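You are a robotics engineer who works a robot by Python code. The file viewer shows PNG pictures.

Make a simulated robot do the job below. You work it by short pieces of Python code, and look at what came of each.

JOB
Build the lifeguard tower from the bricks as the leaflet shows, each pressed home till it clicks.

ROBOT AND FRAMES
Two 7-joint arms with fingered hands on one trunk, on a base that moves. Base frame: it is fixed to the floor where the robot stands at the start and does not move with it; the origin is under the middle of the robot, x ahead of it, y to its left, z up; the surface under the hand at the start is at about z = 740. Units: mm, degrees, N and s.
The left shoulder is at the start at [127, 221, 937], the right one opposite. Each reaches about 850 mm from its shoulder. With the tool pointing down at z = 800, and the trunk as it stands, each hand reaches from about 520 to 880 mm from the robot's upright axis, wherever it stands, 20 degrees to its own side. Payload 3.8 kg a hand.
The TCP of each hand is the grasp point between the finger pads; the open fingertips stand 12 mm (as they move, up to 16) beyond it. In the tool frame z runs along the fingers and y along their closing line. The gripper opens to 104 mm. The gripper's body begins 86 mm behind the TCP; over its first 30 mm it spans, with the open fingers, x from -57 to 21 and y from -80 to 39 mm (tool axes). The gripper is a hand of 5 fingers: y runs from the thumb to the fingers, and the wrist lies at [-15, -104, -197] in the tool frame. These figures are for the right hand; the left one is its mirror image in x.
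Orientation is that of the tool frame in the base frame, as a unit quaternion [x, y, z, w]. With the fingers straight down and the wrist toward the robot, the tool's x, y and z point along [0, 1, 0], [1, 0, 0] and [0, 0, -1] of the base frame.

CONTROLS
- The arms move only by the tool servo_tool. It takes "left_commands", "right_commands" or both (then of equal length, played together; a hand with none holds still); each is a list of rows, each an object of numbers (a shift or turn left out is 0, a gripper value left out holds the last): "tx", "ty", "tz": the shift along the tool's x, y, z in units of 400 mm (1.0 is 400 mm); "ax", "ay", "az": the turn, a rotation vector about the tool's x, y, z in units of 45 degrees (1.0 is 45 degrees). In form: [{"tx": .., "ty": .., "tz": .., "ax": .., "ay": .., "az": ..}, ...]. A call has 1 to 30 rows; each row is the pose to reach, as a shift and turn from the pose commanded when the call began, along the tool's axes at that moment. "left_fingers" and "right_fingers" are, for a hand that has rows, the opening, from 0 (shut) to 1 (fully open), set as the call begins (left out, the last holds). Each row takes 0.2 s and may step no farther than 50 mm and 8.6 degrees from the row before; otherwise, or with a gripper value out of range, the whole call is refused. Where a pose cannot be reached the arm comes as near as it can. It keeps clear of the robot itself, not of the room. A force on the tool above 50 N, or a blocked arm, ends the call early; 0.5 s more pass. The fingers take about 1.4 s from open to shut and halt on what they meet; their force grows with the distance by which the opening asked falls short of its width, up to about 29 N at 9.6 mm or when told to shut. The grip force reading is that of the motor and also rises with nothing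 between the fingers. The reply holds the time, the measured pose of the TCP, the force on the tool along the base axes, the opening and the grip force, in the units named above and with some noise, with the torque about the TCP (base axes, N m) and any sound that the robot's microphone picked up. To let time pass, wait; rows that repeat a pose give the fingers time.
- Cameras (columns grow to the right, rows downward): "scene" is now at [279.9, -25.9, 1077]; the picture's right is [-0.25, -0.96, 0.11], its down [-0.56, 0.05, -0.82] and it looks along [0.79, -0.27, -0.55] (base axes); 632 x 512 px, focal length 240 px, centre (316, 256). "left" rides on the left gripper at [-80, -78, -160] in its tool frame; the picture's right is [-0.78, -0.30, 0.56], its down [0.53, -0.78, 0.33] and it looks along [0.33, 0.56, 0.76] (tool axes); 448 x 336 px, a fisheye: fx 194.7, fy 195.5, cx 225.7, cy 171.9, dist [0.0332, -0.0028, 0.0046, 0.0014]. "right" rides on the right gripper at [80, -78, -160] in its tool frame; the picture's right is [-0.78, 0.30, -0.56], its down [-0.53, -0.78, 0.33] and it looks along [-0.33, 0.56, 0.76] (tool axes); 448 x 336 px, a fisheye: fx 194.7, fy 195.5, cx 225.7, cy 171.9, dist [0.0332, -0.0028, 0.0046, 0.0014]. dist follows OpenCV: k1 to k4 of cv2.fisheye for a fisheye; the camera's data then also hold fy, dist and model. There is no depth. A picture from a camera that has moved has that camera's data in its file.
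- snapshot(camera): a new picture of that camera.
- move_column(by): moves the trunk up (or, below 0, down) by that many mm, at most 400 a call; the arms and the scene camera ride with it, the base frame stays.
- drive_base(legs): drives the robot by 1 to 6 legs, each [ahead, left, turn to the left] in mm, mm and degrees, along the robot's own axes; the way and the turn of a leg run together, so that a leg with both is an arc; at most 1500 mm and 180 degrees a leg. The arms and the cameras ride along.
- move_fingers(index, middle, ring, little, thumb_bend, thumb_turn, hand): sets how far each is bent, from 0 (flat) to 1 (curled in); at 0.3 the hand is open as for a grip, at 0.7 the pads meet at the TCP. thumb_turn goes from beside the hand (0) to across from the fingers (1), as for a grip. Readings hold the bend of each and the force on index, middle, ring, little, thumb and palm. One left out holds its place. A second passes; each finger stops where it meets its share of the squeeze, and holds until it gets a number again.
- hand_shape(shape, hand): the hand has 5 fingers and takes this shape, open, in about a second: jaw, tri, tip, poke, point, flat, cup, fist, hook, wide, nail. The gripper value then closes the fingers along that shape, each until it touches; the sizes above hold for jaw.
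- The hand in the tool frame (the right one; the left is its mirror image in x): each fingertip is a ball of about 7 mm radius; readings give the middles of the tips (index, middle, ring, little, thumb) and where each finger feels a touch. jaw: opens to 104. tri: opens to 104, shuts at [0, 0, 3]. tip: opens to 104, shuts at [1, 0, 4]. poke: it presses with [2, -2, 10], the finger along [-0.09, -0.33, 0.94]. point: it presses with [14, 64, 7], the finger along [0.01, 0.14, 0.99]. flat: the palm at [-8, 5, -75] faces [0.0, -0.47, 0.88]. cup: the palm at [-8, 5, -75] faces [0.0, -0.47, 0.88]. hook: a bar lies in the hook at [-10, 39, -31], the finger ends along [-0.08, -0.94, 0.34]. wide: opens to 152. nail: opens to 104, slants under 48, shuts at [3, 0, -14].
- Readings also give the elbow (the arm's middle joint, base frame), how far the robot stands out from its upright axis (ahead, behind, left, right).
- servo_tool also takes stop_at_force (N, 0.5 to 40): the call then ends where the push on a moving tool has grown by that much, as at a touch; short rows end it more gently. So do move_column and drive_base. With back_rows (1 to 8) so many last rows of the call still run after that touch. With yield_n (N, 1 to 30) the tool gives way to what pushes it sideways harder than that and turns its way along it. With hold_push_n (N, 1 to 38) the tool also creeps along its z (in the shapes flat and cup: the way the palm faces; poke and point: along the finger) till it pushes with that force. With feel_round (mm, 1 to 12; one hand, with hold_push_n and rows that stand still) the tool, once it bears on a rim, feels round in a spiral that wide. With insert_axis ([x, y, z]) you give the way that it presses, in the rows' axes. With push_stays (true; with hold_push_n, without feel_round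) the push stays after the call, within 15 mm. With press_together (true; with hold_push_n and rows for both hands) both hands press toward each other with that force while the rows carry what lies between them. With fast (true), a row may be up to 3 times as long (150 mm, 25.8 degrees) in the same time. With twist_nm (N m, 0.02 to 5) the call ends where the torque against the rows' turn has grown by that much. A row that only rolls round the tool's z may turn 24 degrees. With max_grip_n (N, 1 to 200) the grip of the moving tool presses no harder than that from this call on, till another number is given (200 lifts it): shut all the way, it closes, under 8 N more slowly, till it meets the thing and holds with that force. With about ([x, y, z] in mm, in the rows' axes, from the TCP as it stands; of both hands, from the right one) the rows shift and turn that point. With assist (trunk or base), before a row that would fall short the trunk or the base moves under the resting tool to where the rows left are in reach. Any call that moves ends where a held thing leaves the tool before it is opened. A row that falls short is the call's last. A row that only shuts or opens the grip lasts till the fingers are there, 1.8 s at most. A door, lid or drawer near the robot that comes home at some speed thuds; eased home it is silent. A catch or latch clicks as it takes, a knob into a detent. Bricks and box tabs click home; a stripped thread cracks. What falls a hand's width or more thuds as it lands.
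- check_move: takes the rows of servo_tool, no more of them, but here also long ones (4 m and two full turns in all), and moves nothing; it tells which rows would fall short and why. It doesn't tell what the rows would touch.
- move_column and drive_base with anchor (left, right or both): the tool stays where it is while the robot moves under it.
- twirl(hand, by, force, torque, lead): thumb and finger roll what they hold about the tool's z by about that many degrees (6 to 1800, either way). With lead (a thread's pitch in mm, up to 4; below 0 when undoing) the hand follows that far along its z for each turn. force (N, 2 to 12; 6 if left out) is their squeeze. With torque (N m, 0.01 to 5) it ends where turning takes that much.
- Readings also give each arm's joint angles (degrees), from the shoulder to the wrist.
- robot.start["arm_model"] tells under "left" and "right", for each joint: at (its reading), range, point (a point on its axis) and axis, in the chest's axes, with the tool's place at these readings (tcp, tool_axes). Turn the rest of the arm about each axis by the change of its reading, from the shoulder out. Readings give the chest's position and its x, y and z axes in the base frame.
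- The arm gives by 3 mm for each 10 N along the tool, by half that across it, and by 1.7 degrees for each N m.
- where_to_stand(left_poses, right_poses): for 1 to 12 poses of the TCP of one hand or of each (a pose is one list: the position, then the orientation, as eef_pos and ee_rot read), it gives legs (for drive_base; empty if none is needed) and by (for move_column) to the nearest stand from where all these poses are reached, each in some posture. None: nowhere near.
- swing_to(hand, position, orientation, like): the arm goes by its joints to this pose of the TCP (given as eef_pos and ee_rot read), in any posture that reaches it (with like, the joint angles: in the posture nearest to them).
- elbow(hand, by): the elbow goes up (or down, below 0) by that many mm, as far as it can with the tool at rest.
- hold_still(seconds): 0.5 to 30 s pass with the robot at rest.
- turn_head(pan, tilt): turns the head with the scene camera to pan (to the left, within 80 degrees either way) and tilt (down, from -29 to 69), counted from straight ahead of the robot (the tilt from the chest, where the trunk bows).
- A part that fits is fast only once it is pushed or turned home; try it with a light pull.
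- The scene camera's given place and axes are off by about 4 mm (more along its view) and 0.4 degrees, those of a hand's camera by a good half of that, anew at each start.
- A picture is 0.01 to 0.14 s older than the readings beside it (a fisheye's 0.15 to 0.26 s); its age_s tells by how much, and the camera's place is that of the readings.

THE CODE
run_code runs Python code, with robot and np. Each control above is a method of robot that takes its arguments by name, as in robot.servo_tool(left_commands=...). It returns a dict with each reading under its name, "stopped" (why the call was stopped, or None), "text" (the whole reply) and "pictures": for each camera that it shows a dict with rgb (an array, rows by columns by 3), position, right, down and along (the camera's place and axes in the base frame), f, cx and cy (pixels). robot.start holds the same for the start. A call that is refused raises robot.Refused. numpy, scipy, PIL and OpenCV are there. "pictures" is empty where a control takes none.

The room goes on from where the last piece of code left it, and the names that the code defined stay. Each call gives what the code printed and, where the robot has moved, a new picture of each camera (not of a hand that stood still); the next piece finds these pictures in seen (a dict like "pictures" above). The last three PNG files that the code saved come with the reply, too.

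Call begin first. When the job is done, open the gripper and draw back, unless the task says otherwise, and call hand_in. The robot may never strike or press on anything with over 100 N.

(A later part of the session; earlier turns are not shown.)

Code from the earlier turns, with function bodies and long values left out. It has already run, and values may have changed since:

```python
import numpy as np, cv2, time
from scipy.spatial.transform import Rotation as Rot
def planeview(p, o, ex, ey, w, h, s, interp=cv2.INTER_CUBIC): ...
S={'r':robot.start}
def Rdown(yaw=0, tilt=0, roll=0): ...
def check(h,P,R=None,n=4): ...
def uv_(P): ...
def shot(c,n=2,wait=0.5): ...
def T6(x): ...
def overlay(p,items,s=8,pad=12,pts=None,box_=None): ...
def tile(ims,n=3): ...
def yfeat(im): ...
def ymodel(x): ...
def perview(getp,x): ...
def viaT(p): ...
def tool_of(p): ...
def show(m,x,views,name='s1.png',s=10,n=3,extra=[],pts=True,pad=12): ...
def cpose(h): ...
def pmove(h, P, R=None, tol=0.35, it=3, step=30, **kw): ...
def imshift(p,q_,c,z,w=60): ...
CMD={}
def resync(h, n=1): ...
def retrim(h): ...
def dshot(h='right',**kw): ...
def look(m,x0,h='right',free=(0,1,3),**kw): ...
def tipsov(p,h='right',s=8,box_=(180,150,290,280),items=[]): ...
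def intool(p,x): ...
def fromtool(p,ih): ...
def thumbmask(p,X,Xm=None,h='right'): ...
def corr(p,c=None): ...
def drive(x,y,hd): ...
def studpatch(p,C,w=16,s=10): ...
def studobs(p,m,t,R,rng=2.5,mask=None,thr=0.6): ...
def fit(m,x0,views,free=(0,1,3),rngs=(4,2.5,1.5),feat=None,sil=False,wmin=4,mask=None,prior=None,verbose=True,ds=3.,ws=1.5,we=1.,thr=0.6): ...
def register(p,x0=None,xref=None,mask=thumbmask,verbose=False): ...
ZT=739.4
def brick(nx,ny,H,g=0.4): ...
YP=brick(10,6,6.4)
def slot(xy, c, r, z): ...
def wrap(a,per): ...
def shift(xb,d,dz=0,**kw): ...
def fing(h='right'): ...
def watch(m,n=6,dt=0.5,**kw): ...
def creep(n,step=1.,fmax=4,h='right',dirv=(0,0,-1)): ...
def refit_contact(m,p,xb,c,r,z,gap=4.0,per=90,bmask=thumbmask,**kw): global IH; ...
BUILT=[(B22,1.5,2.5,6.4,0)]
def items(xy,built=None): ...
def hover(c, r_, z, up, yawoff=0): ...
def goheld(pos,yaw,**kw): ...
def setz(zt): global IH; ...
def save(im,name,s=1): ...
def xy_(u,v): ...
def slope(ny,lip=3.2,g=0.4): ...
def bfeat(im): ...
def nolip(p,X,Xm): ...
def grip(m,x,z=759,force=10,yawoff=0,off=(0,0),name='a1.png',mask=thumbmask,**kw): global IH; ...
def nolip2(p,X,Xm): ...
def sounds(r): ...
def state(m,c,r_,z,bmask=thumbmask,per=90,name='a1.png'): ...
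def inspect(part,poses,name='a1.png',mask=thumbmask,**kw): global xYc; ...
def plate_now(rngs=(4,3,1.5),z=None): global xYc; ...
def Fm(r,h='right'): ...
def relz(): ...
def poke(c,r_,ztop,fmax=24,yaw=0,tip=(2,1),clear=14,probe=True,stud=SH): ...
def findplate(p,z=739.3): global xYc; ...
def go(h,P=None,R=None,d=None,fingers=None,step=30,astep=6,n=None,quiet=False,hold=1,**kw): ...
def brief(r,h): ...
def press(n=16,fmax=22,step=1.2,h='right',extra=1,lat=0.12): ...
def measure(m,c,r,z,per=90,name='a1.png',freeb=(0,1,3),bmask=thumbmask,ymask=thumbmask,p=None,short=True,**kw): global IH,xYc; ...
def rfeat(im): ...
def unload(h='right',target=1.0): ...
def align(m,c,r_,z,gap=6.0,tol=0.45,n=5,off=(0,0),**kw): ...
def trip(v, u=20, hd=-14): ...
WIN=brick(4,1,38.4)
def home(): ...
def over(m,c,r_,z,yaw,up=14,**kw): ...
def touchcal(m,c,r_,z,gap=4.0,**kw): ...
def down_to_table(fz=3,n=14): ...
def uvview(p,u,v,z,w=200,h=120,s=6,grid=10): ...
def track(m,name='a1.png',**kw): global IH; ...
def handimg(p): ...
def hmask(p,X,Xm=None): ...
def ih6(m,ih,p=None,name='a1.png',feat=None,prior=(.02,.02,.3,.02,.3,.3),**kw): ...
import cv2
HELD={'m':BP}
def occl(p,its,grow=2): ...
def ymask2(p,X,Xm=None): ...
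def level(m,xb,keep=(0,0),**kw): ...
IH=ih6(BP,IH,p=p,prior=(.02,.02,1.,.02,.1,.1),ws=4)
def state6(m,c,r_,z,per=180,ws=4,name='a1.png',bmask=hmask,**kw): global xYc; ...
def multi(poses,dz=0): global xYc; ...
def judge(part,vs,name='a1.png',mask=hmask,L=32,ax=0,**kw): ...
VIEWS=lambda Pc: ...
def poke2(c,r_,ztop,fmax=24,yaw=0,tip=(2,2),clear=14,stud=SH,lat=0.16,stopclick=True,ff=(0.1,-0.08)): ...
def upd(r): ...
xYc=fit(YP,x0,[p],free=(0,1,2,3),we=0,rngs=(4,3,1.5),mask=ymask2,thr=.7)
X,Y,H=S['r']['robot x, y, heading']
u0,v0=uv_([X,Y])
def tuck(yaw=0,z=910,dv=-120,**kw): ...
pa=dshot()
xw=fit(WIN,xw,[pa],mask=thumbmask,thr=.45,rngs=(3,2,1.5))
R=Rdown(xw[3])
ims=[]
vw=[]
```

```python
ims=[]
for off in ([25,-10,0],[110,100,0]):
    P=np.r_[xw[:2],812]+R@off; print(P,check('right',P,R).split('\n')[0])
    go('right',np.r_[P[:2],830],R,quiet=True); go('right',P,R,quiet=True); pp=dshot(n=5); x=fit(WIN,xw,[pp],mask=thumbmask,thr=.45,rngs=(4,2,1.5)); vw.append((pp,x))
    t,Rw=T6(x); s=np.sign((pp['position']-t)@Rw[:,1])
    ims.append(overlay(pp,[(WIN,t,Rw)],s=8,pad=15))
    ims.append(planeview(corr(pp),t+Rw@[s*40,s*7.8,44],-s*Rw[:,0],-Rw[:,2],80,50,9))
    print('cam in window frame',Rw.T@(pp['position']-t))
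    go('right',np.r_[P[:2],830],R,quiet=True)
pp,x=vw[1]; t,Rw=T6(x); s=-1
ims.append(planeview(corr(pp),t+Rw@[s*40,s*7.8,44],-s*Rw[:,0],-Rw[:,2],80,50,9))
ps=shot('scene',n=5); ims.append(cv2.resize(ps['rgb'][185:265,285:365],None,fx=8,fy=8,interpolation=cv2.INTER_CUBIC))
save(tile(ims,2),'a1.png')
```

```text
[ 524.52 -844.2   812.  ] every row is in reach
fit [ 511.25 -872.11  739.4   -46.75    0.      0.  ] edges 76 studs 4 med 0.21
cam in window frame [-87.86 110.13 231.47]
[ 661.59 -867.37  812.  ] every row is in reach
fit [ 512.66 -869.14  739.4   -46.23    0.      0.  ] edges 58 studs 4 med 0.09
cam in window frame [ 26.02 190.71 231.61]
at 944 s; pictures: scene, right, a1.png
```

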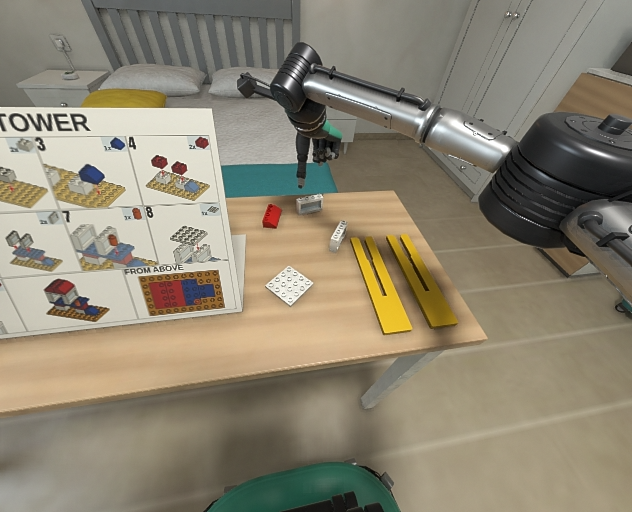

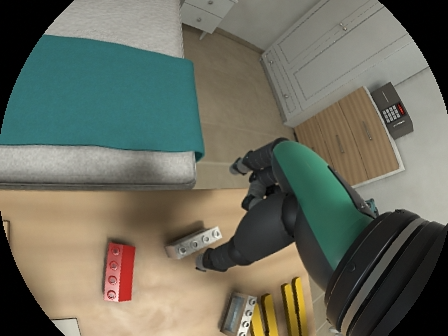

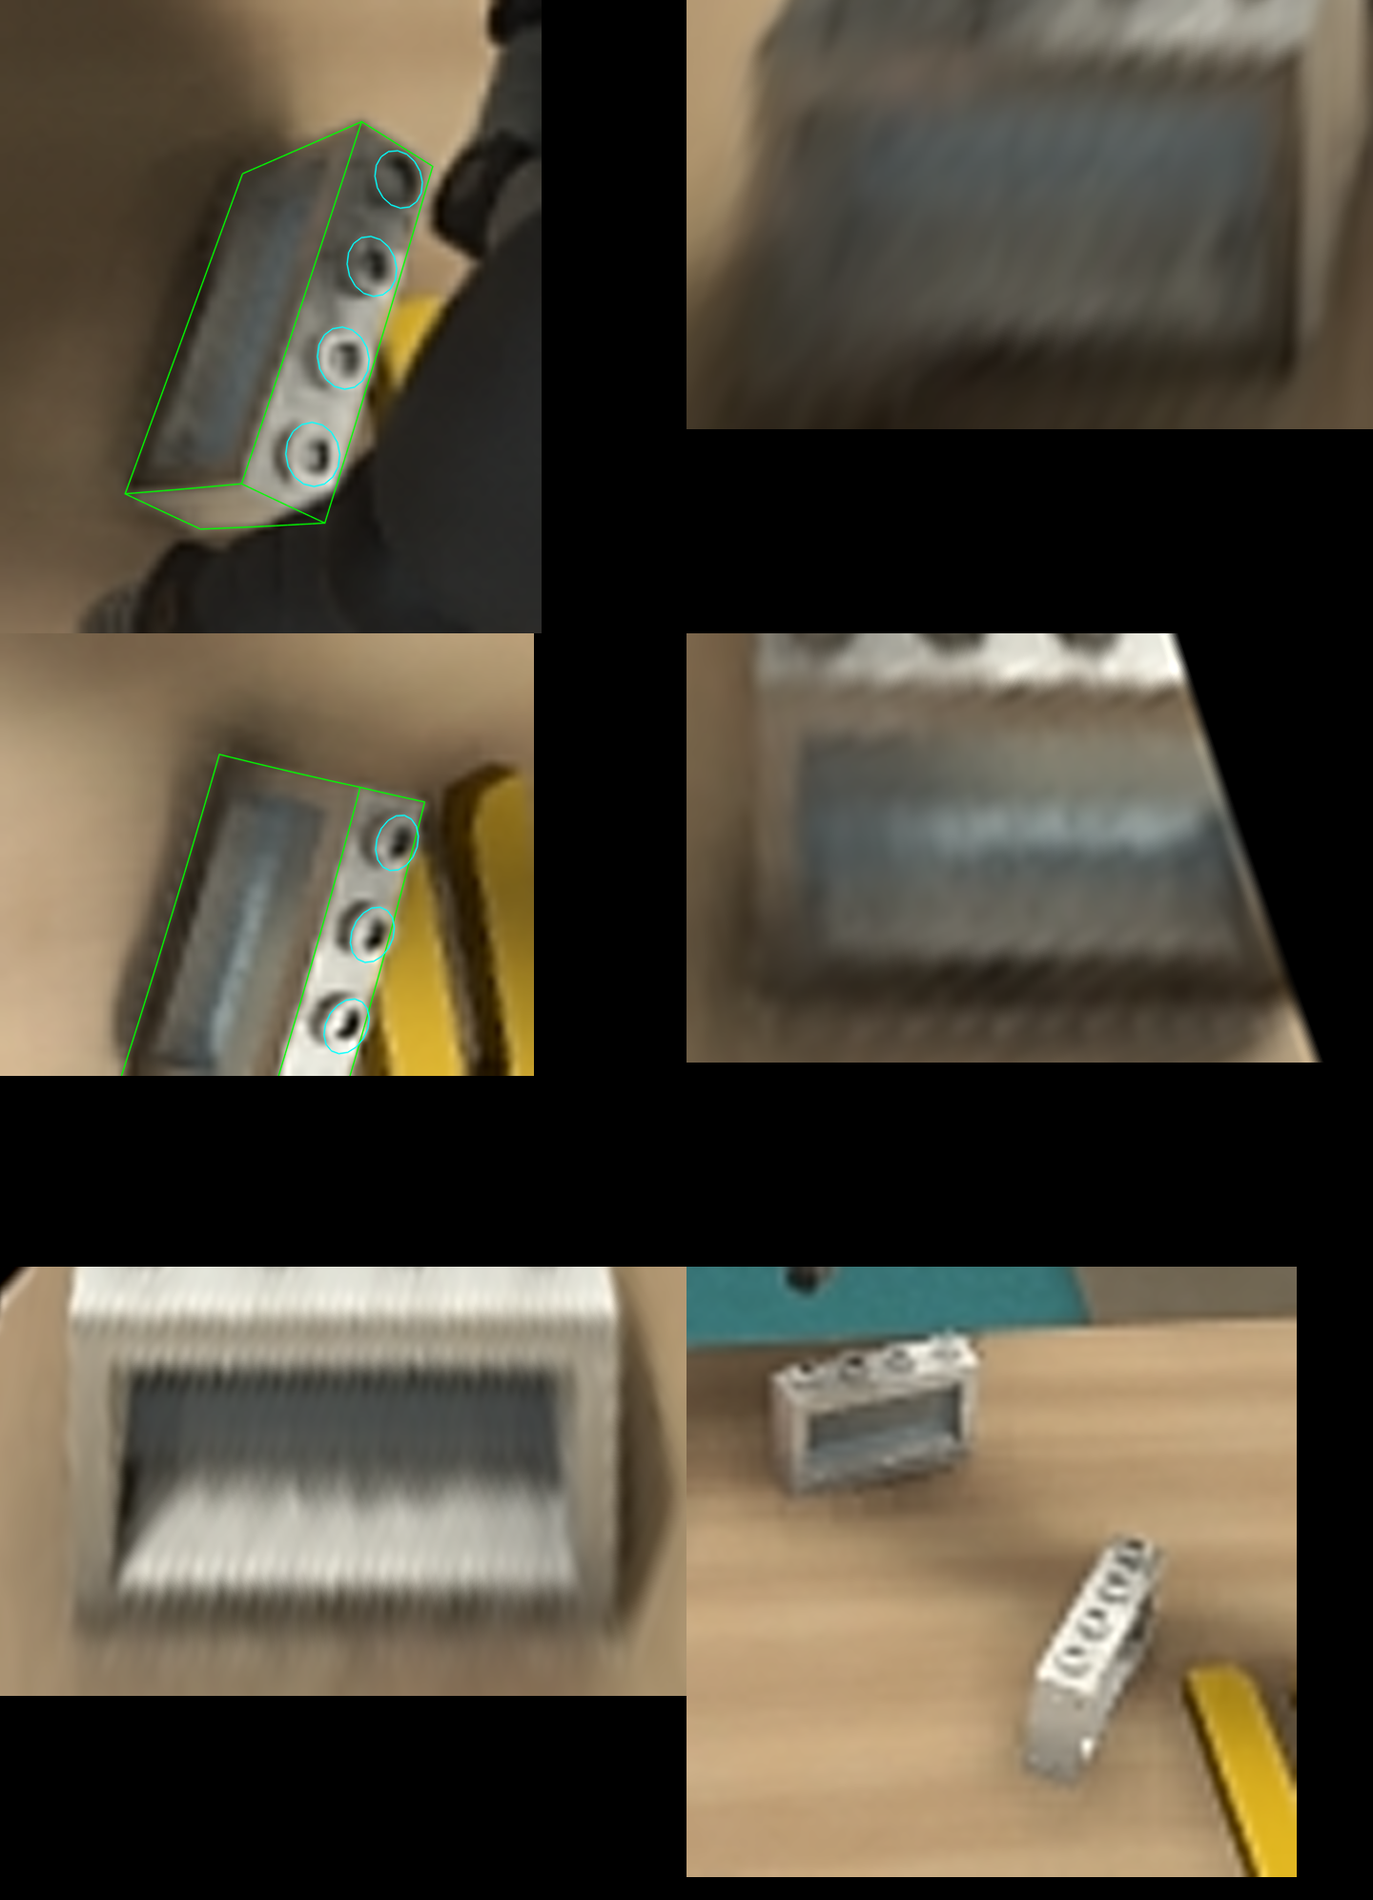

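```python
xw=np.array([512.3,-869.2,ZT,-46.7,0,0]); R=Rdown(xw[3])
r=go('right',np.r_[xw[:2],830],R,fingers=0.8,quiet=True); r=go('right',np.r_[xw[:2],800],R,step=10,quiet=True); print(retrim('right'))
pp,xw=look(WIN,xw,mask=thumbmask,thr=.45,rngs=(3,2,1.5))
x2=grip(WIN,xw,z=ZT+28,force=9,mask=hmask)
```

```text
[0.43 0.5  0.84]
fit [ 512.74 -868.2   739.4   -46.55    0.      0.  ] edges 97 studs 4 med 0.15
F [0.7, -0.3, -0.1] [0.0, 0.0, 0.0, 0.1, 0.1, 0.1]
fit [ 512.72 -869.45  739.4   -46.08    0.      0.  ] edges 70 studs 0 med 0.12
gap 59.3 gf 8.9 tips [[0.7, 38.2, 3.4], [-8.9, -3.3, -55.5], [0.6, -35.5, 2.4]] ff [8.0, 0.0, 0.0, 0.0, 8.0, 0.0] touch [[-0.9, 33.9, 3.6], None, None, None, [-0.3, -29.8, 2.8]]
fit [ 514.86 -872.24  739.4   -46.13    0.      0.  ] edges 65 studs 0 med 0.18
in hand [-0.43  3.52 28.  ] dn [ 2.02 -0.29  0.65] [-0.24 -0.88  1.25]
fit [ 515.37 -877.78  735.49  -44.21   -2.09   -4.17] edges 61 studs 0 med 0.09
free [-3.92  7.85 31.9 ]
at 954 s; pictures: scene, right, a1.png
```

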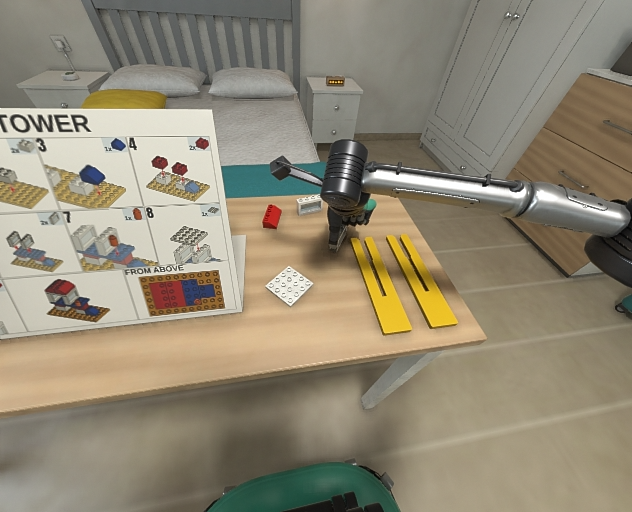

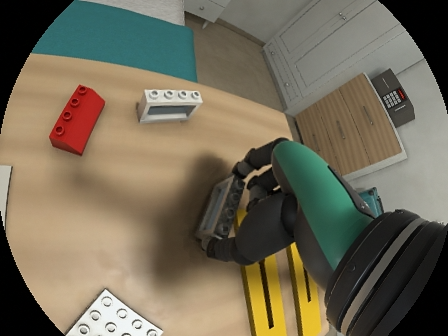

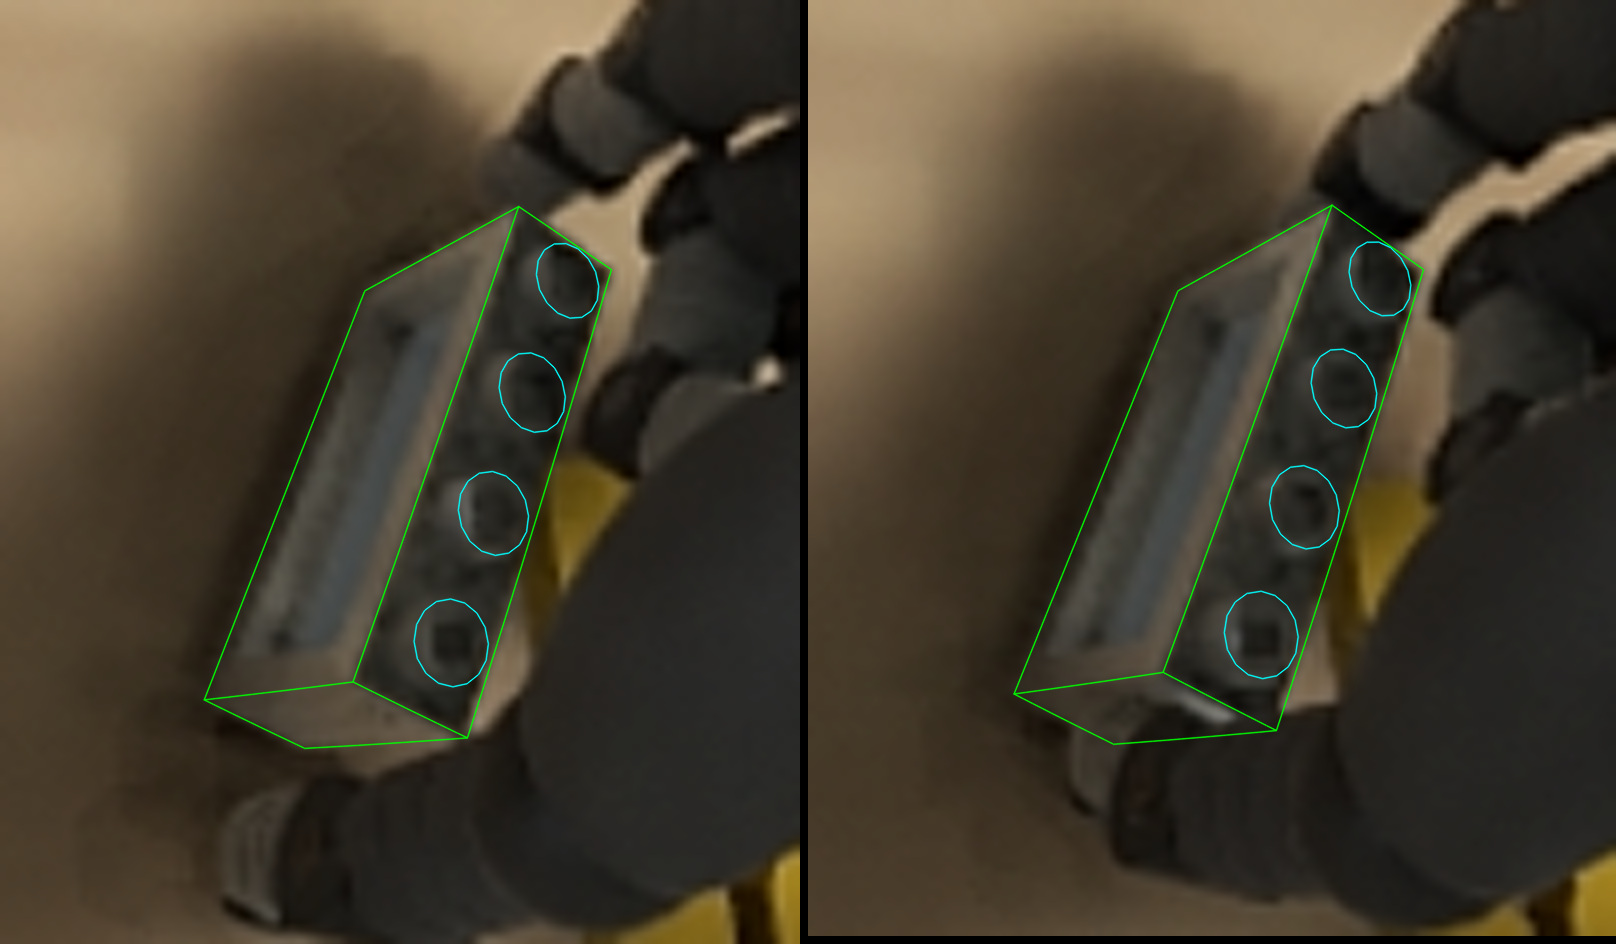

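```python
r=go('right',d=[0,0,25],step=8,quiet=True); fing()
r=go('right',d=[0,0,110],step=20,quiet=True)
r=tuck(step=25,astep=5); fing()
pw=shot('right',n=4); 
x=fit(WIN,fromtool(pw,IH),[pw],mask=hmask,thr=.45,rngs=(3,2,1.5)); print(intool(pw,x)[0])
x=fit(WIN,x,[pw],free=(0,1,3,4,5),mask=hmask,thr=.45,rngs=(2,1.5)); print(intool(pw,x)[0]); show(WIN,x,[pw],'a1.png',s=9,pad=20)
```

```text
gap 59.3 gf 8.8 tips [[0.7, 38.2, 3.4], [-9.0, -1.9, -59.5], [0.6, -35.5, 2.4]] ff [8.1, 0.0, 0.0, 0.1, 8.0, 0.0] touch [[0.0, 34.0, 4.2], None, None, None, [-0.4, -30.4, 2.4]]
t=959.1 right P [ 414.  -816.3  911.2] yaw -14.1 z [-0. -0. -1.] F [1.0, -0.3, 0.6] gap 59.2 gf 9.5 | stop: None []
gap 59.2 gf 9.5 tips [[0.7, 38.2, 3.4], [-9.0, -1.9, -59.5], [0.6, -35.5, 2.4]] ff [7.9, 0.0, 0.0, 0.0, 8.0, 0.1] touch [[-0.7, 34.0, 3.9], None, None, None, [0.1, -29.8, 2.8]]
fit [ 416.94 -815.21  883.1   -14.28   -0.19   -0.13] edges 60 studs 0 med 0.14
[-0.38  3.19 28.  ]
fit [ 416.77 -814.96  883.1   -14.35    0.38    0.63] edges 63 studs 0 med 0.07
[-0.18  2.96 27.99]
at 960 s; pictures: scene, right, a1.png
```

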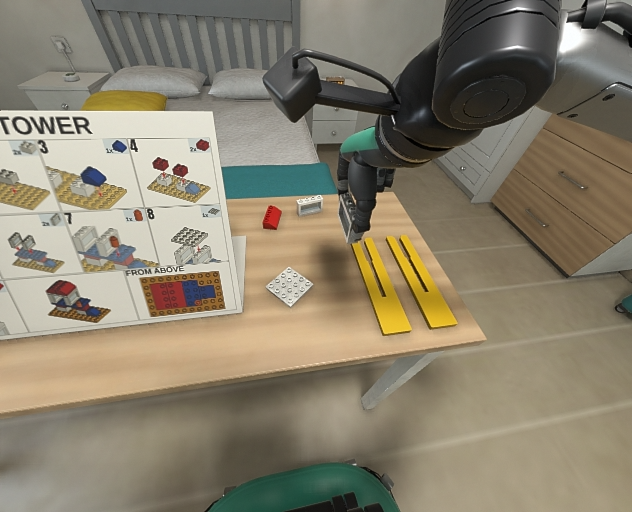

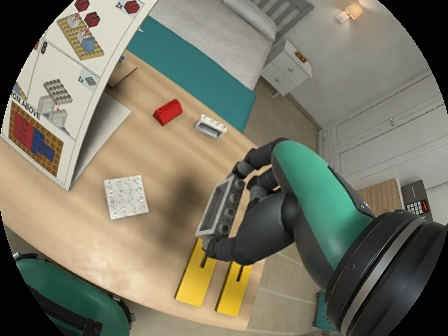

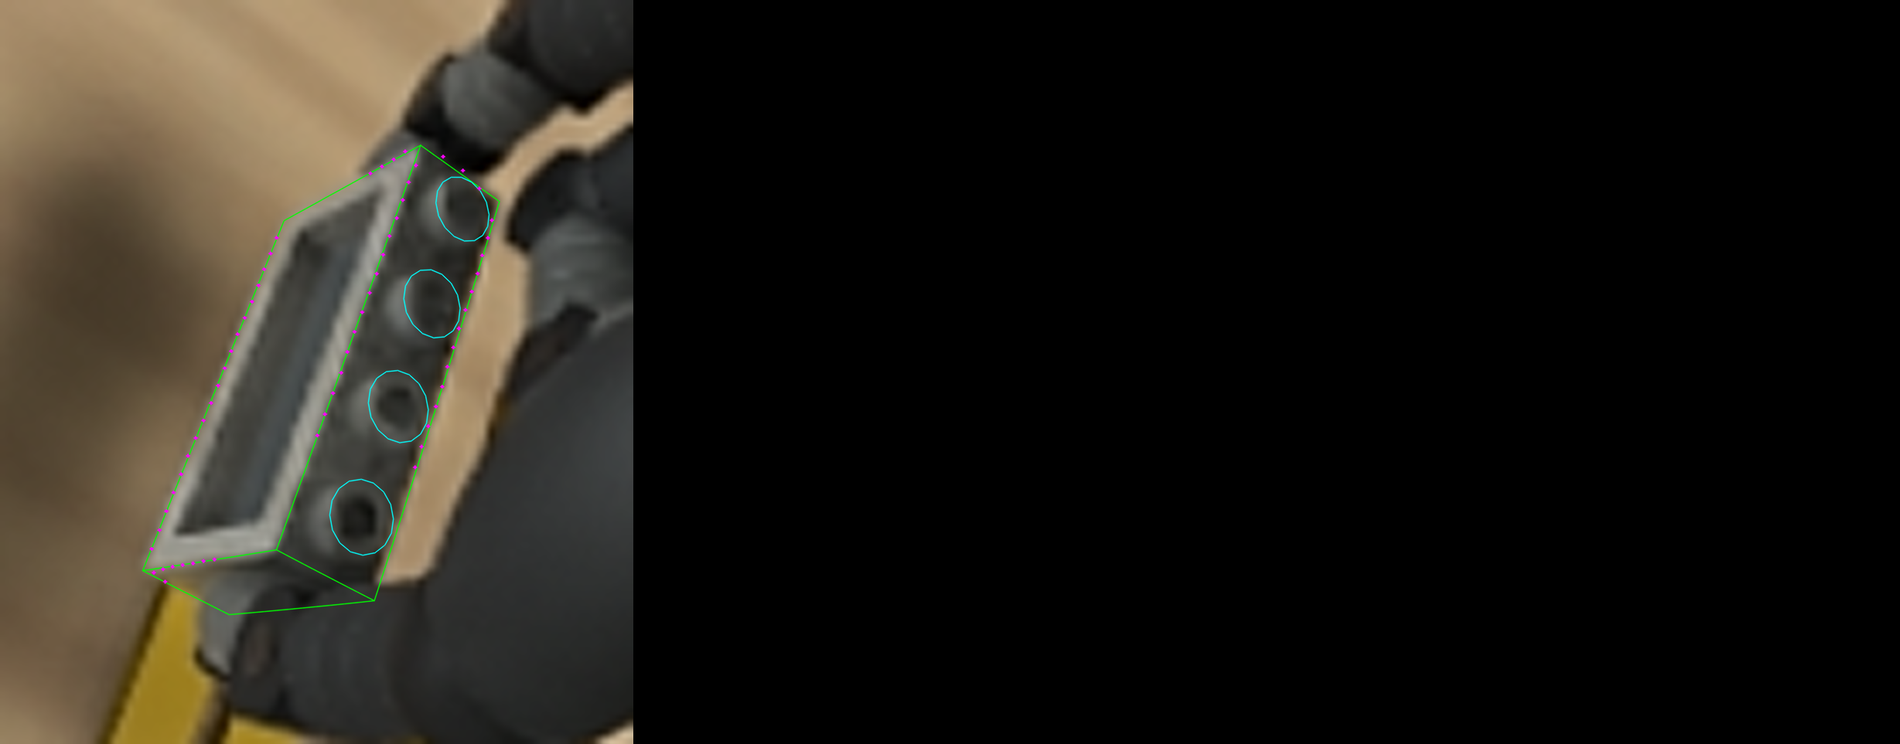

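```python
WINY=brick(1,4,38.4)
x=fit(WIN,fromtool(pw,IH),[pw],mask=hmask,thr=.45,rngs=(3,2,1.5)); x[3]-=90; x[4:]=0; IH=intool(pw,x); print(IH); HELD['m']=WINY
r=home(); fing(); print(S['r']['robot x, y, heading'])
tg=slot(xYc,1,2.5,51.2); print(tg)
r=goheld([tg[0],tg[1],ZT+51.2+70],tg[3],step=20); r=goheld([tg[0],tg[1],ZT+51.2+35],tg[3],step=12)
p=shot('right'); save(overlay(p,items(xYc)+[(WINY,*T6(fromtool(p,IH)))],s=6,pad=25),'a1.png')
```

```text
fit [ 416.94 -815.21  883.1   -14.28   -0.19   -0.13] edges 60 studs 0 med 0.14
(array([-0.38,  3.19, 28.  ]), array([[-1., -0., -0.],
       [-0.,  1.,  0.],
       [ 0.,  0., -1.]]))
drive None [-124.1, -555.8, -14.3] ['stops so far: 1']
hand u [ 497.11 -692.09] 910.1424870935998
drive None [96.1, 325.7, -14.9] ['stops so far: 1']
drive None [86.4, 310.2, -5.2] ['stops so far: 1']
gap 58.3 gf 8.9 tips [[0.7, 38.2, 3.4], [-9.0, -1.9, -59.5], [-1.1, -35.5, 3.8]] ff [7.9, 0.1, 0.0, 0.1, 7.9, 0.1] touch [[-0.2, 34.1, 3.3], None, None, None, [-0.7, -29.8, 3.1]]
[86.4, 310.2, -5.2]
[640.49 206.7  794.49 -93.87]
t=970.0 right P [638.1 206.6 887.7] yaw -3.6 z [-0. -0. -1.] F [0.4, 0.5, -0.1] gap 58.5 gf 8.9 | stop: None []
t=971.0 right P [637.1 206.1 853.7] yaw -3.6 z [-0. -0. -1.] F [0.1, 0.5, -0.7] gap 58.5 gf 8.8 | stop: None []
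at 971 s; pictures: scene, right, left, a1.png
```

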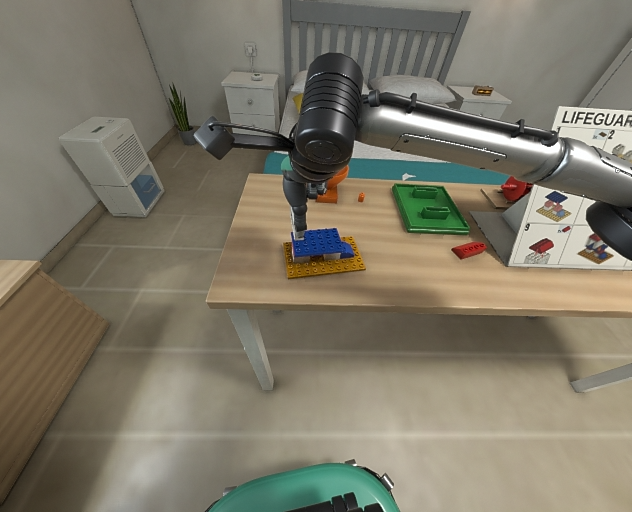

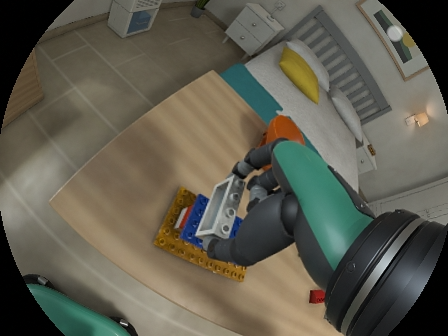

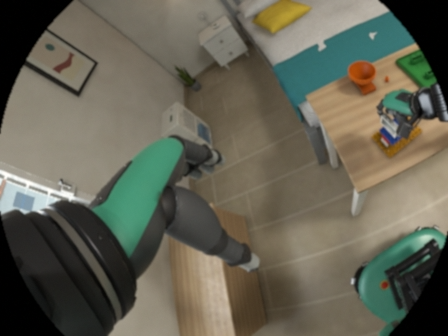

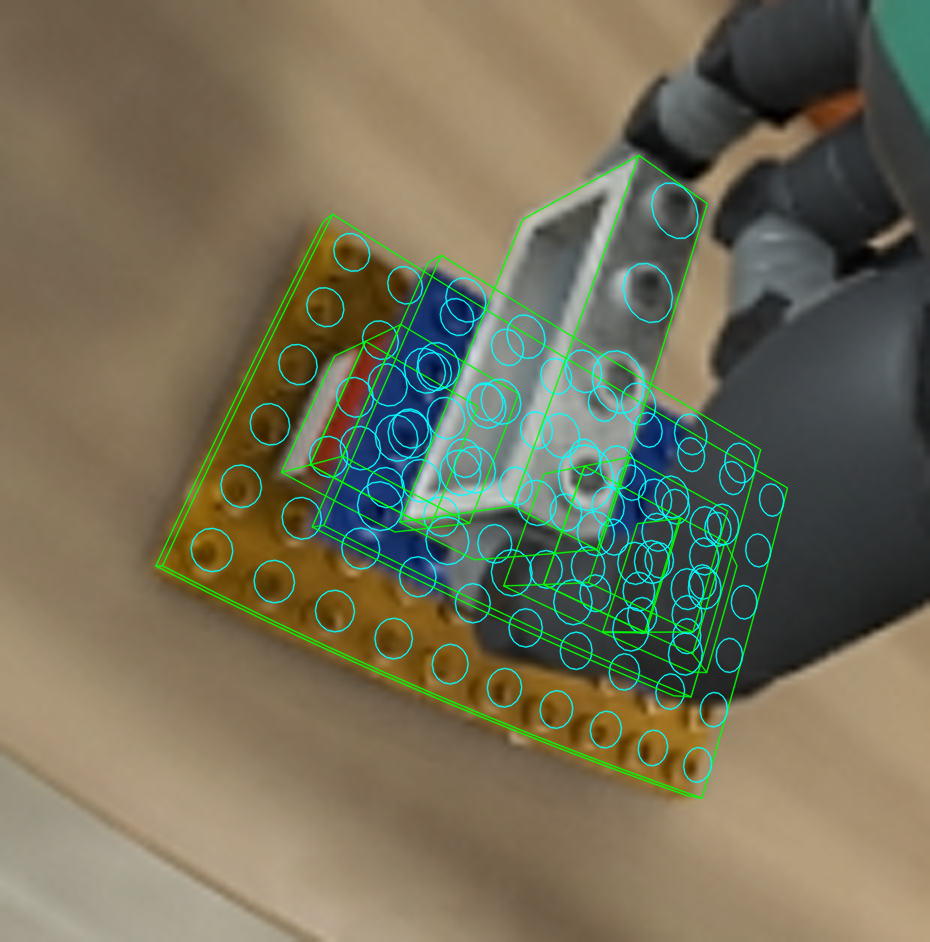

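```python
def hit(o,X,m,t,R,grow=0.,top=0.):
    lo=m['V'].min(0)-[grow,grow,0]; hi=m['V'].max(0)+[grow,grow,top]
    a=R.T@(o-t); B=(X-t)@R; d=B-a; d=np.where(np.abs(d)<1e-9,1e-9,d)
    t0=(lo-a)/d; t1=(hi-a)/d; tn=np.minimum(t0,t1).max(1); tf=np.maximum(t0,t1).min(1)
    return (tn<tf)&(tn<0.995)&(tf>0)
def tower():
    st=[tuple(s) for s in YP['studs']]
    for m,c,r_,z,a in BUILT:
        Rz=Rot.from_euler('z',a,degrees=True).as_matrix()
        st+=[tuple(Rz@np.array(s)+[(c-4.5)*16,(r_-2.5)*16,z]) for s in m['studs']]
    T=dict(YP); T['studs']=st; return T
def tmask(p,X,Xm=None):
    raw=p.get('raw',p) if p.get('corrected') else p; o=np.array(p['position']); ok=hmask(p,X)
    for m,t,R in items(xYc)[1:]: ok&=~hit(o,X,m,t,R,grow=0.0)
    if HELD['m'] is not None: ok&=~hit(o,X,HELD['m'],*T6(fromtool(raw,IH)),grow=2,top=4)
    return ok
def fitT(p,rngs=(4,2,1.5),thr=.65,**kw):
    global xYc
    x0=np.array(xYc); x0[2]=739.3; xYc=x0
    for rg in rngs: xYc=fit(tower(),xYc,[p],free=(0,1,2,3),we=0,rngs=(rg,),mask=tmask,thr=thr,verbose=False,**kw)
    return len(fit.D[0][2])
def meas(m,c,r,z,per=180,name='a1.png',free=(0,1,3),bmask=hmask,p=None,a=0,n=3,**kw):
    global xYc,IH
    p=shot('right',n=n) if p is None else p; ns=fitT(p)
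    imY=overlay(p,[(YP,*T6(xYc))]+items(xYc)[-1:],s=5,pts=fit.D[0][2])
    tg=slot(xYc,c,r,z)+[0,0,0,a]; x0=fromtool(p,IH); o=[]
    for lab,k in (('studs',dict(we=0)),('edges',dict(ws=0)),('both',dict(ws=1.5))):
        if lab=='studs' and len(free)>3: continue
        xb=fit(m,x0,[p],free=free,mask=bmask,rngs=(2.5,2,1.5),verbose=False,thr=.45,**k,**kw)
        o.append('%s %d %s'%(lab,len(fit.D[0][2]),np.r_[tg[:2]-xb[:2],wrap(tg[3]-xb[3],per)]))
    IH=intool(p,xb); print('  tower',xYc[:4],ns,'gap %.1f'%(xb[2]-tg[2]),' | '.join(o),'tilt',xb[4:],'ih',IH[0])
    save(tile([overlay(p,[(m,*T6(xb))],s=int(min(10,900/(np.ptp(m['V'],axis=0).max()*1.3+30))),pad=15,pts=fit.D[0][2]),imY],2),name)
    return p,xb,np.r_[tg[:3]-xb[:3],wrap(tg[3]-xb[3],per)]
measure0=measure if 'measure0' not in globals() else measure0
measure=meas
p=shot('right'); print(fitT(p,rngs=(5,3,2)),xYc); tg=slot(xYc,1,2.5,51.2)
r=goheld([tg[0]+2,tg[1]+2,ZT+51.2+14],tg[3],step=8); print(retrim('right'))
p,xb,d=meas(WINY,1,2.5,51.2,free=(0,1,3,4,5))
```

```text
14 [635.14 151.55 740.4  -93.77   0.     0.  ]
t=973.0 right P [637.5 209.5 831.5] yaw -3.6 z [-0. -0. -1.] F [0.0, -0.1, 0.1] gap 58.5 gf 8.9 | stop: None []
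[ 0.09 -0.51 -0.37]
  tower [635.27 151.24 739.92 -93.8 ] 13 gap 12.0 edges 79 [-1.74 -1.8   0.47] | both 81 [-1.77 -1.78  0.48] tilt [0.35 0.71] ih [ 0.34  3.65 27.99]
at 974 s; pictures: scene, right, a1.png
```

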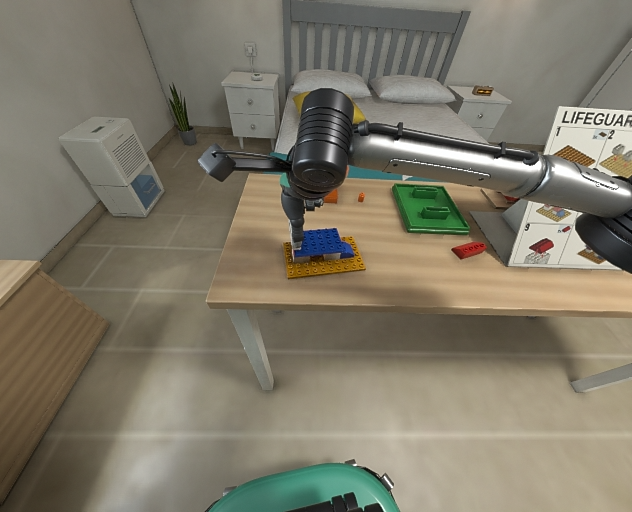

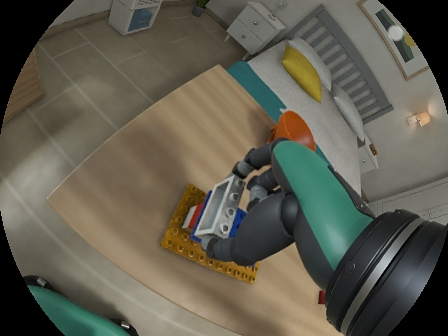

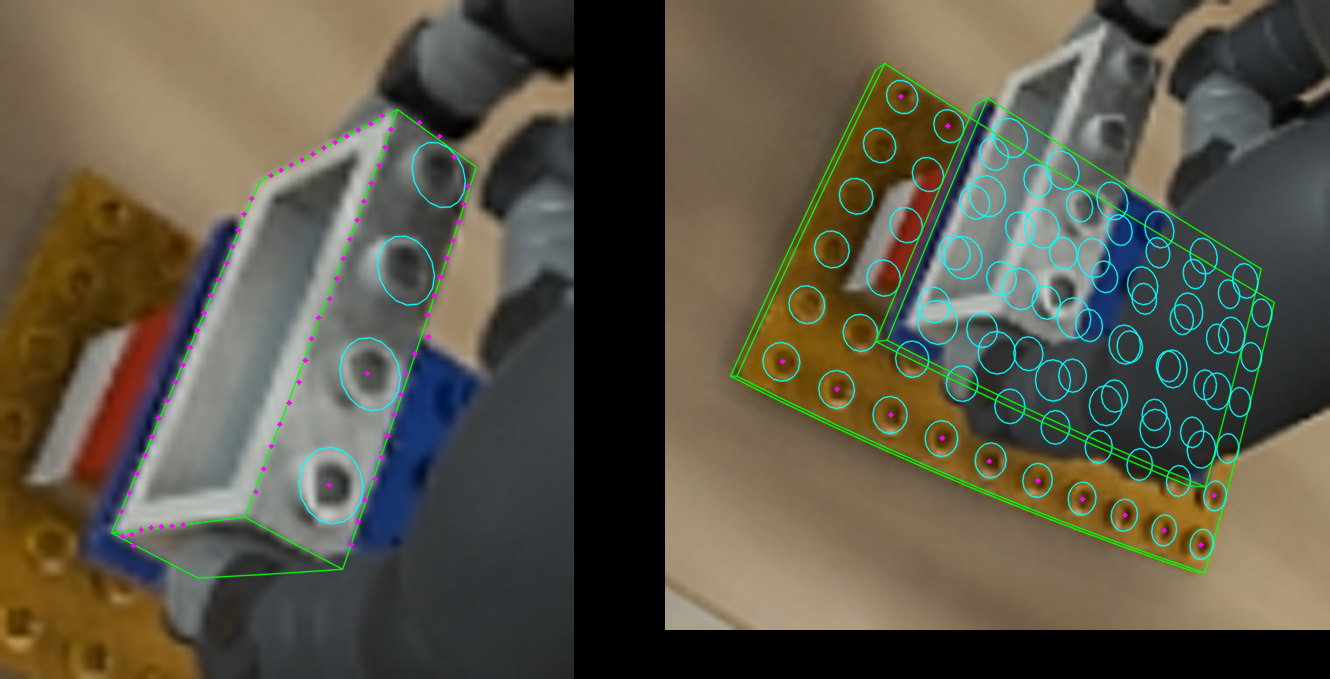

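```python
shift(xb,d+[3.5,0,0,0],dz=0,quiet=True,step=8)
def touchcal2(m,c,r_,z,gap=4.0,fmax=1.8,free=(0,1,3),**kw):
    global IH
    p,xb,d=meas(m,c,r_,z,free=free,**kw)
    go('right',d=[0,0,d[2]+6.5],step=4,quiet=True)
    r=creep(10,step=0.8,fmax=fmax)
    p,xb,d=meas(m,c,r_,z,free=free,**kw)
    tg=slot(xYc,c,r_,z); o=corr(p)['position']; top=m['V'][:,2].max()/2
    x0=np.array(xb); C=x0[:3]+[0,0,top]; C2=o+(C-o)*(tg[2]+gap+top-o[2])/(C[2]-o[2]); x0[:3]=C2-[0,0,top]; IH=intool(p,x0)
    p,xb,d=meas(m,c,r_,z,free=free,p=p,**kw)
    go('right',d=[0,0,5],quiet=True)
touchcal2(WINY,1,2.5,51.2,free=(0,1,3,4,5)); fing()
```

```text
tower [635.15 151.4  739.67 -93.78] 15 gap 12.9 edges 79 [-2.98 -0.14  0.1 ] | both 82 [-3.04 -0.1   0.06] tilt [0.21 0.89] ih [ 0.44  3.6  27.99]
  z 825.0 meas 824.1 F [ 0.09 -0.12 -0.36] M [0.01, -0.01, 0.03] gap 58.5 []
  z 824.2 meas 822.7 F [-0.15 -0.28  0.21] M [0.01, 0.04, -0.02] gap 58.5 []
  z 823.4 meas 822.9 F [0.19 0.   0.07] M [0.01, -0.01, -0.02] gap 58.5 []
  z 822.6 meas 822.4 F [ 0.22  0.27 -0.26] M [0.01, 0.01, -0.01] gap 58.5 []
  z 821.8 meas 822.9 F [-0.32 -0.5   0.7 ] M [0.0, 0.01, 0.01] gap 58.5 []
  z 821.0 meas 821.9 F [-0.38  0.6   2.56] M [-0.02, -0.01, 0.01] gap 58.5 []
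  tower [634.68 151.09 739.44 -93.84] 13 gap 2.6 edges 78 [-3.07  0.52 -1.19] | both 80 [-3.09  0.53 -1.15] tilt [0.15 0.76] ih [-0.33  3.58 28.  ]
  tower [634.68 151.09 739.44 -93.84] 13 gap 4.0 edges 78 [-2.34 -0.07 -0.82] | both 79 [-2.43 -0.04 -0.87] tilt [0.01 0.47] ih [ 0.2   2.9  26.61]
gap 58.5 gf 8.4 tips [[0.7, 38.2, 3.4], [-9.0, -1.9, -59.5], [-0.1, -35.0, 3.5]] ff [7.9, 0.0, 0.0, 0.1, 7.9, 0.0] touch [[-0.3, 33.5, 4.6], None, None, None, [-0.4, -30.0, 3.0]]
at 982 s; pictures: scene, right, a1.png
```

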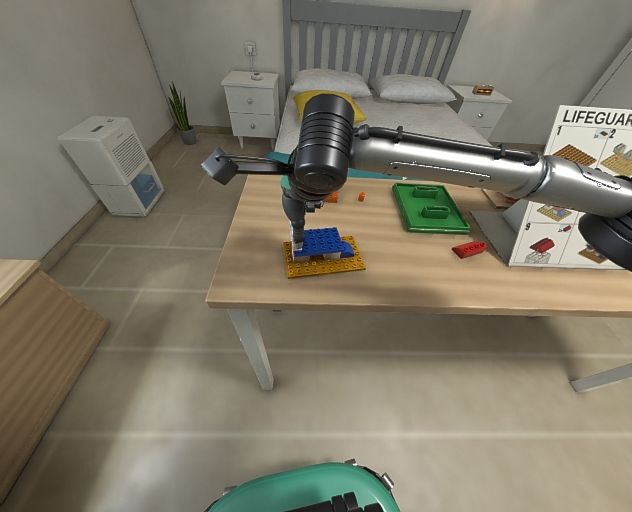

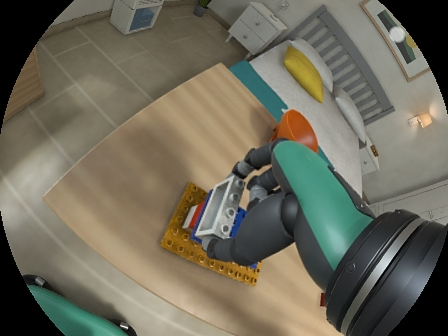

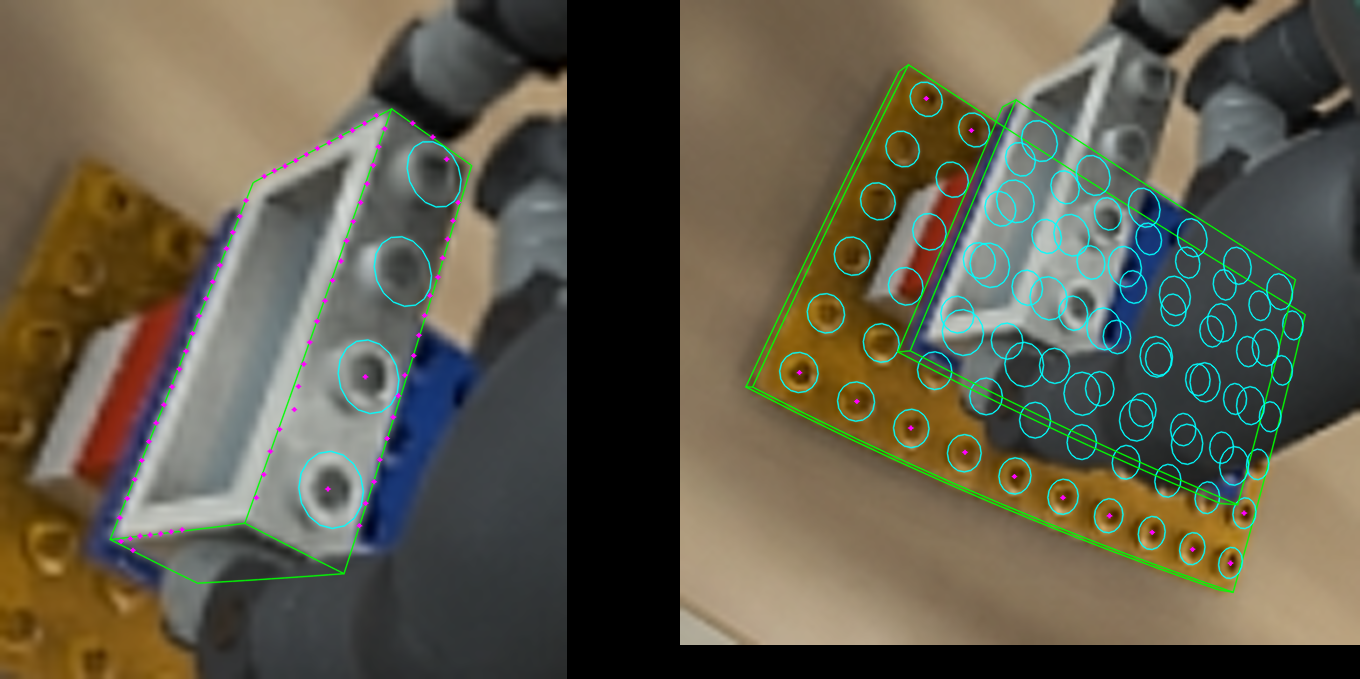

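```python
KW=dict(free=(0,1,3,4,5))
p,xb,d=align(WINY,1,2.5,51.2,gap=6,tol=0.5,**KW)
go('right',d=[d[0]*.7,d[1]*.7,-1],n=2,quiet=True)
r=creep(9,step=0.8,fmax=3.5)
p,xb,d=meas(WINY,1,2.5,51.2,**KW)
```

```text
tower [634.84 150.76 740.22 -93.78] 14 gap 7.9 edges 77 [-2.71 -0.93 -0.33] | both 80 [-2.8  -0.9  -0.41] tilt [0.22 0.09] ih [ 0.33  2.8  26.61]
  tower [635.34 151.23 739.2  -93.77] 11 gap 6.4 edges 79 [-0.14  0.08  0.19] | both 79 [-0.24  0.11  0.17] tilt [0.16 0.3 ] ih [ 0.37  2.75 26.61]
  z 822.4 meas 821.7 F [ 0.12  0.21 -0.53] M [-0.02, -0.01, 0.0] gap 58.5 []
  z 821.6 meas 821.6 F [0.43 0.18 0.07] M [0.0, 0.02, -0.02] gap 58.5 []
  z 820.8 meas 820.6 F [ 0.04 -0.35  0.44] M [-0.03, 0.02, 0.0] gap 58.5 []
  z 820.0 meas 820.5 F [-0.78  0.29  0.98] M [-0.01, 0.02, 0.03] gap 58.5 []
  z 819.2 meas 820.1 F [-0.09 -0.56  2.06] M [0.02, 0.01, -0.01] gap 58.5 []
  z 818.4 meas 820.6 F [-0.3   0.    2.24] M [-0.02, 0.02, 0.05] gap 58.5 []
  z 817.6 meas 820.2 F [-0.17 -0.13  4.14] M [0.0, 0.02, 0.02] gap 58.4 []
  tower [633.33 151.56 739.96 -93.61] 12 gap 2.8 edges 76 [-0.51  0.86 -0.15] | both 79 [-0.57  0.89 -0.13] tilt [ 0.13 -1.08] ih [-0.44  2.99 26.61]
at 990 s; pictures: scene, right, a1.png
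```

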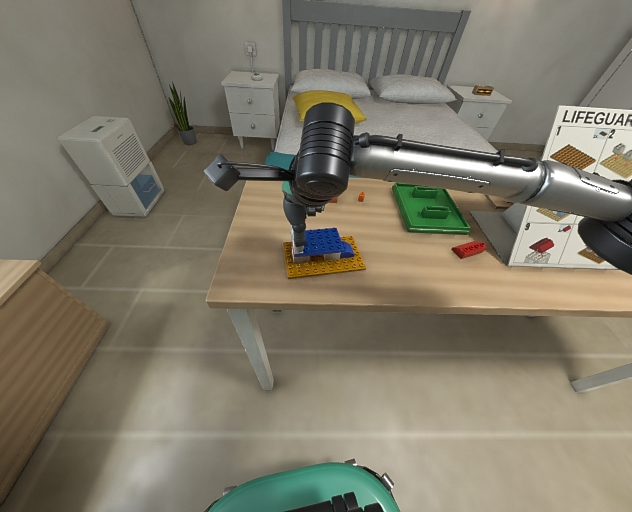

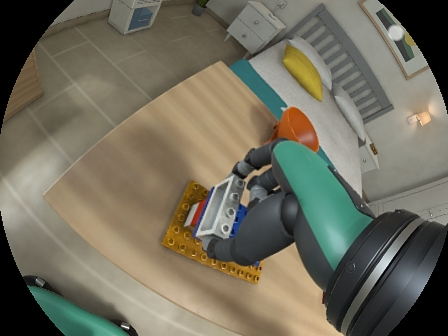

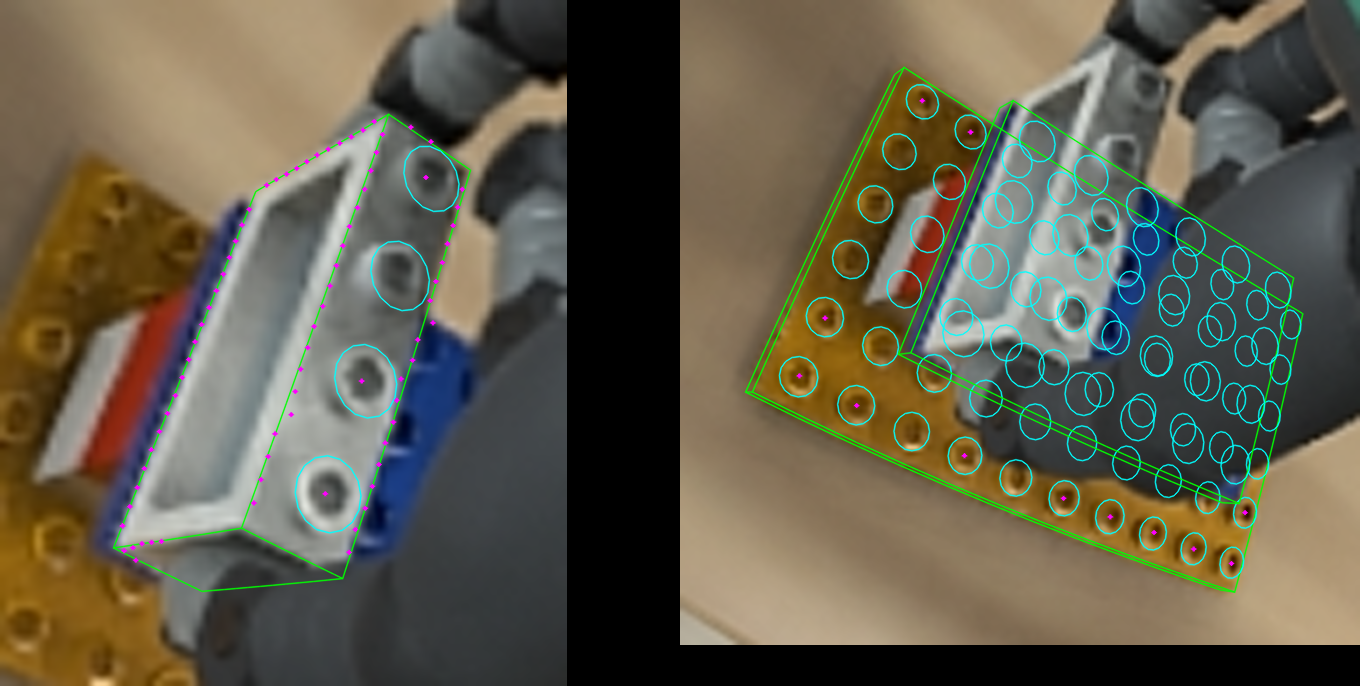

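```python
r=go('right',fingers=0.0,max_grip_n=16,hold=3,quiet=True); fing()
c=press(n=16,fmax=21,step=1.2); fing()
p,xb,d=meas(WINY,1,2.5,51.2,**KW)
```

```text
gap 55.9 gf 15.4 tips [[0.7, 38.2, 3.4], [-9.0, -1.9, -59.5], [-0.1, -34.4, 1.3]] ff [15.8, 0.0, 0.0, 0.1, 16.3, 0.0] touch [[0.0, 34.4, 3.7], None, None, None, [0.0, -29.7, 2.1]]
  z 816.4 meas 819.3 F [-0.74 -0.16  5.76] M [0.01, 0.02, 0.08] gap 55.5 []
  z 815.2 meas 818.5 F [-0.92  0.22  7.35] M [0.0, 0.02, 0.04] gap 55.5 []
  z 814.0 meas 818.5 F [-0.94  0.07  7.81] M [0.06, 0.03, 0.03] gap 55.5 []
  z 812.8 meas 818.3 F [-1.48 -0.23 10.69] M [-0.02, 0.04, -0.02] gap 55.5 []
  z 811.6 meas 818.1 F [-1.    0.05  9.45] M [-0.01, 0.02, -0.07] gap 55.5 []
  z 810.4 meas 816.1 F [-0.64 -0.2   9.56] M [-0.03, 0.03, -0.04] gap 55.5 []
  z 809.2 meas 815.9 F [-1.13 -0.4  11.03] M [0.01, 0.08, -0.05] gap 55.5 []
  z 808.0 meas 815.7 F [ 0.35 -0.95 12.71] M [0.0, 0.02, -0.06] gap 55.9 []
   >> 997.9 ['heard: click']
  z 806.8 meas 815.0 F [-0.3  -0.79 13.76] M [0.0, 0.03, -0.03] gap 55.9 ['heard: click']
  z 805.6 meas 814.7 F [-1.47 -1.19 15.79] M [0.01, 0.05, 0.01] gap 55.9 []
gap 55.9 gf 15.7 tips [[-0.8, 38.3, 2.8], [-9.0, -1.9, -59.5], [-0.4, -33.7, 2.3]] ff [15.9, 0.1, 0.0, 0.0, 17.3, 0.1] touch [[0.0, 33.5, 5.1], None, None, None, [-0.5, -29.7, 2.2]]
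  tower [635.17 151.36 740.11 -93.92] 12 gap -2.6 edges 77 [-1.24  1.71 -0.57] | both 78 [-1.23  1.72 -0.43] tilt [0.02 1.  ] ih [-0.58  3.93 26.62]
at 999 s; pictures: scene, right, a1.png
```

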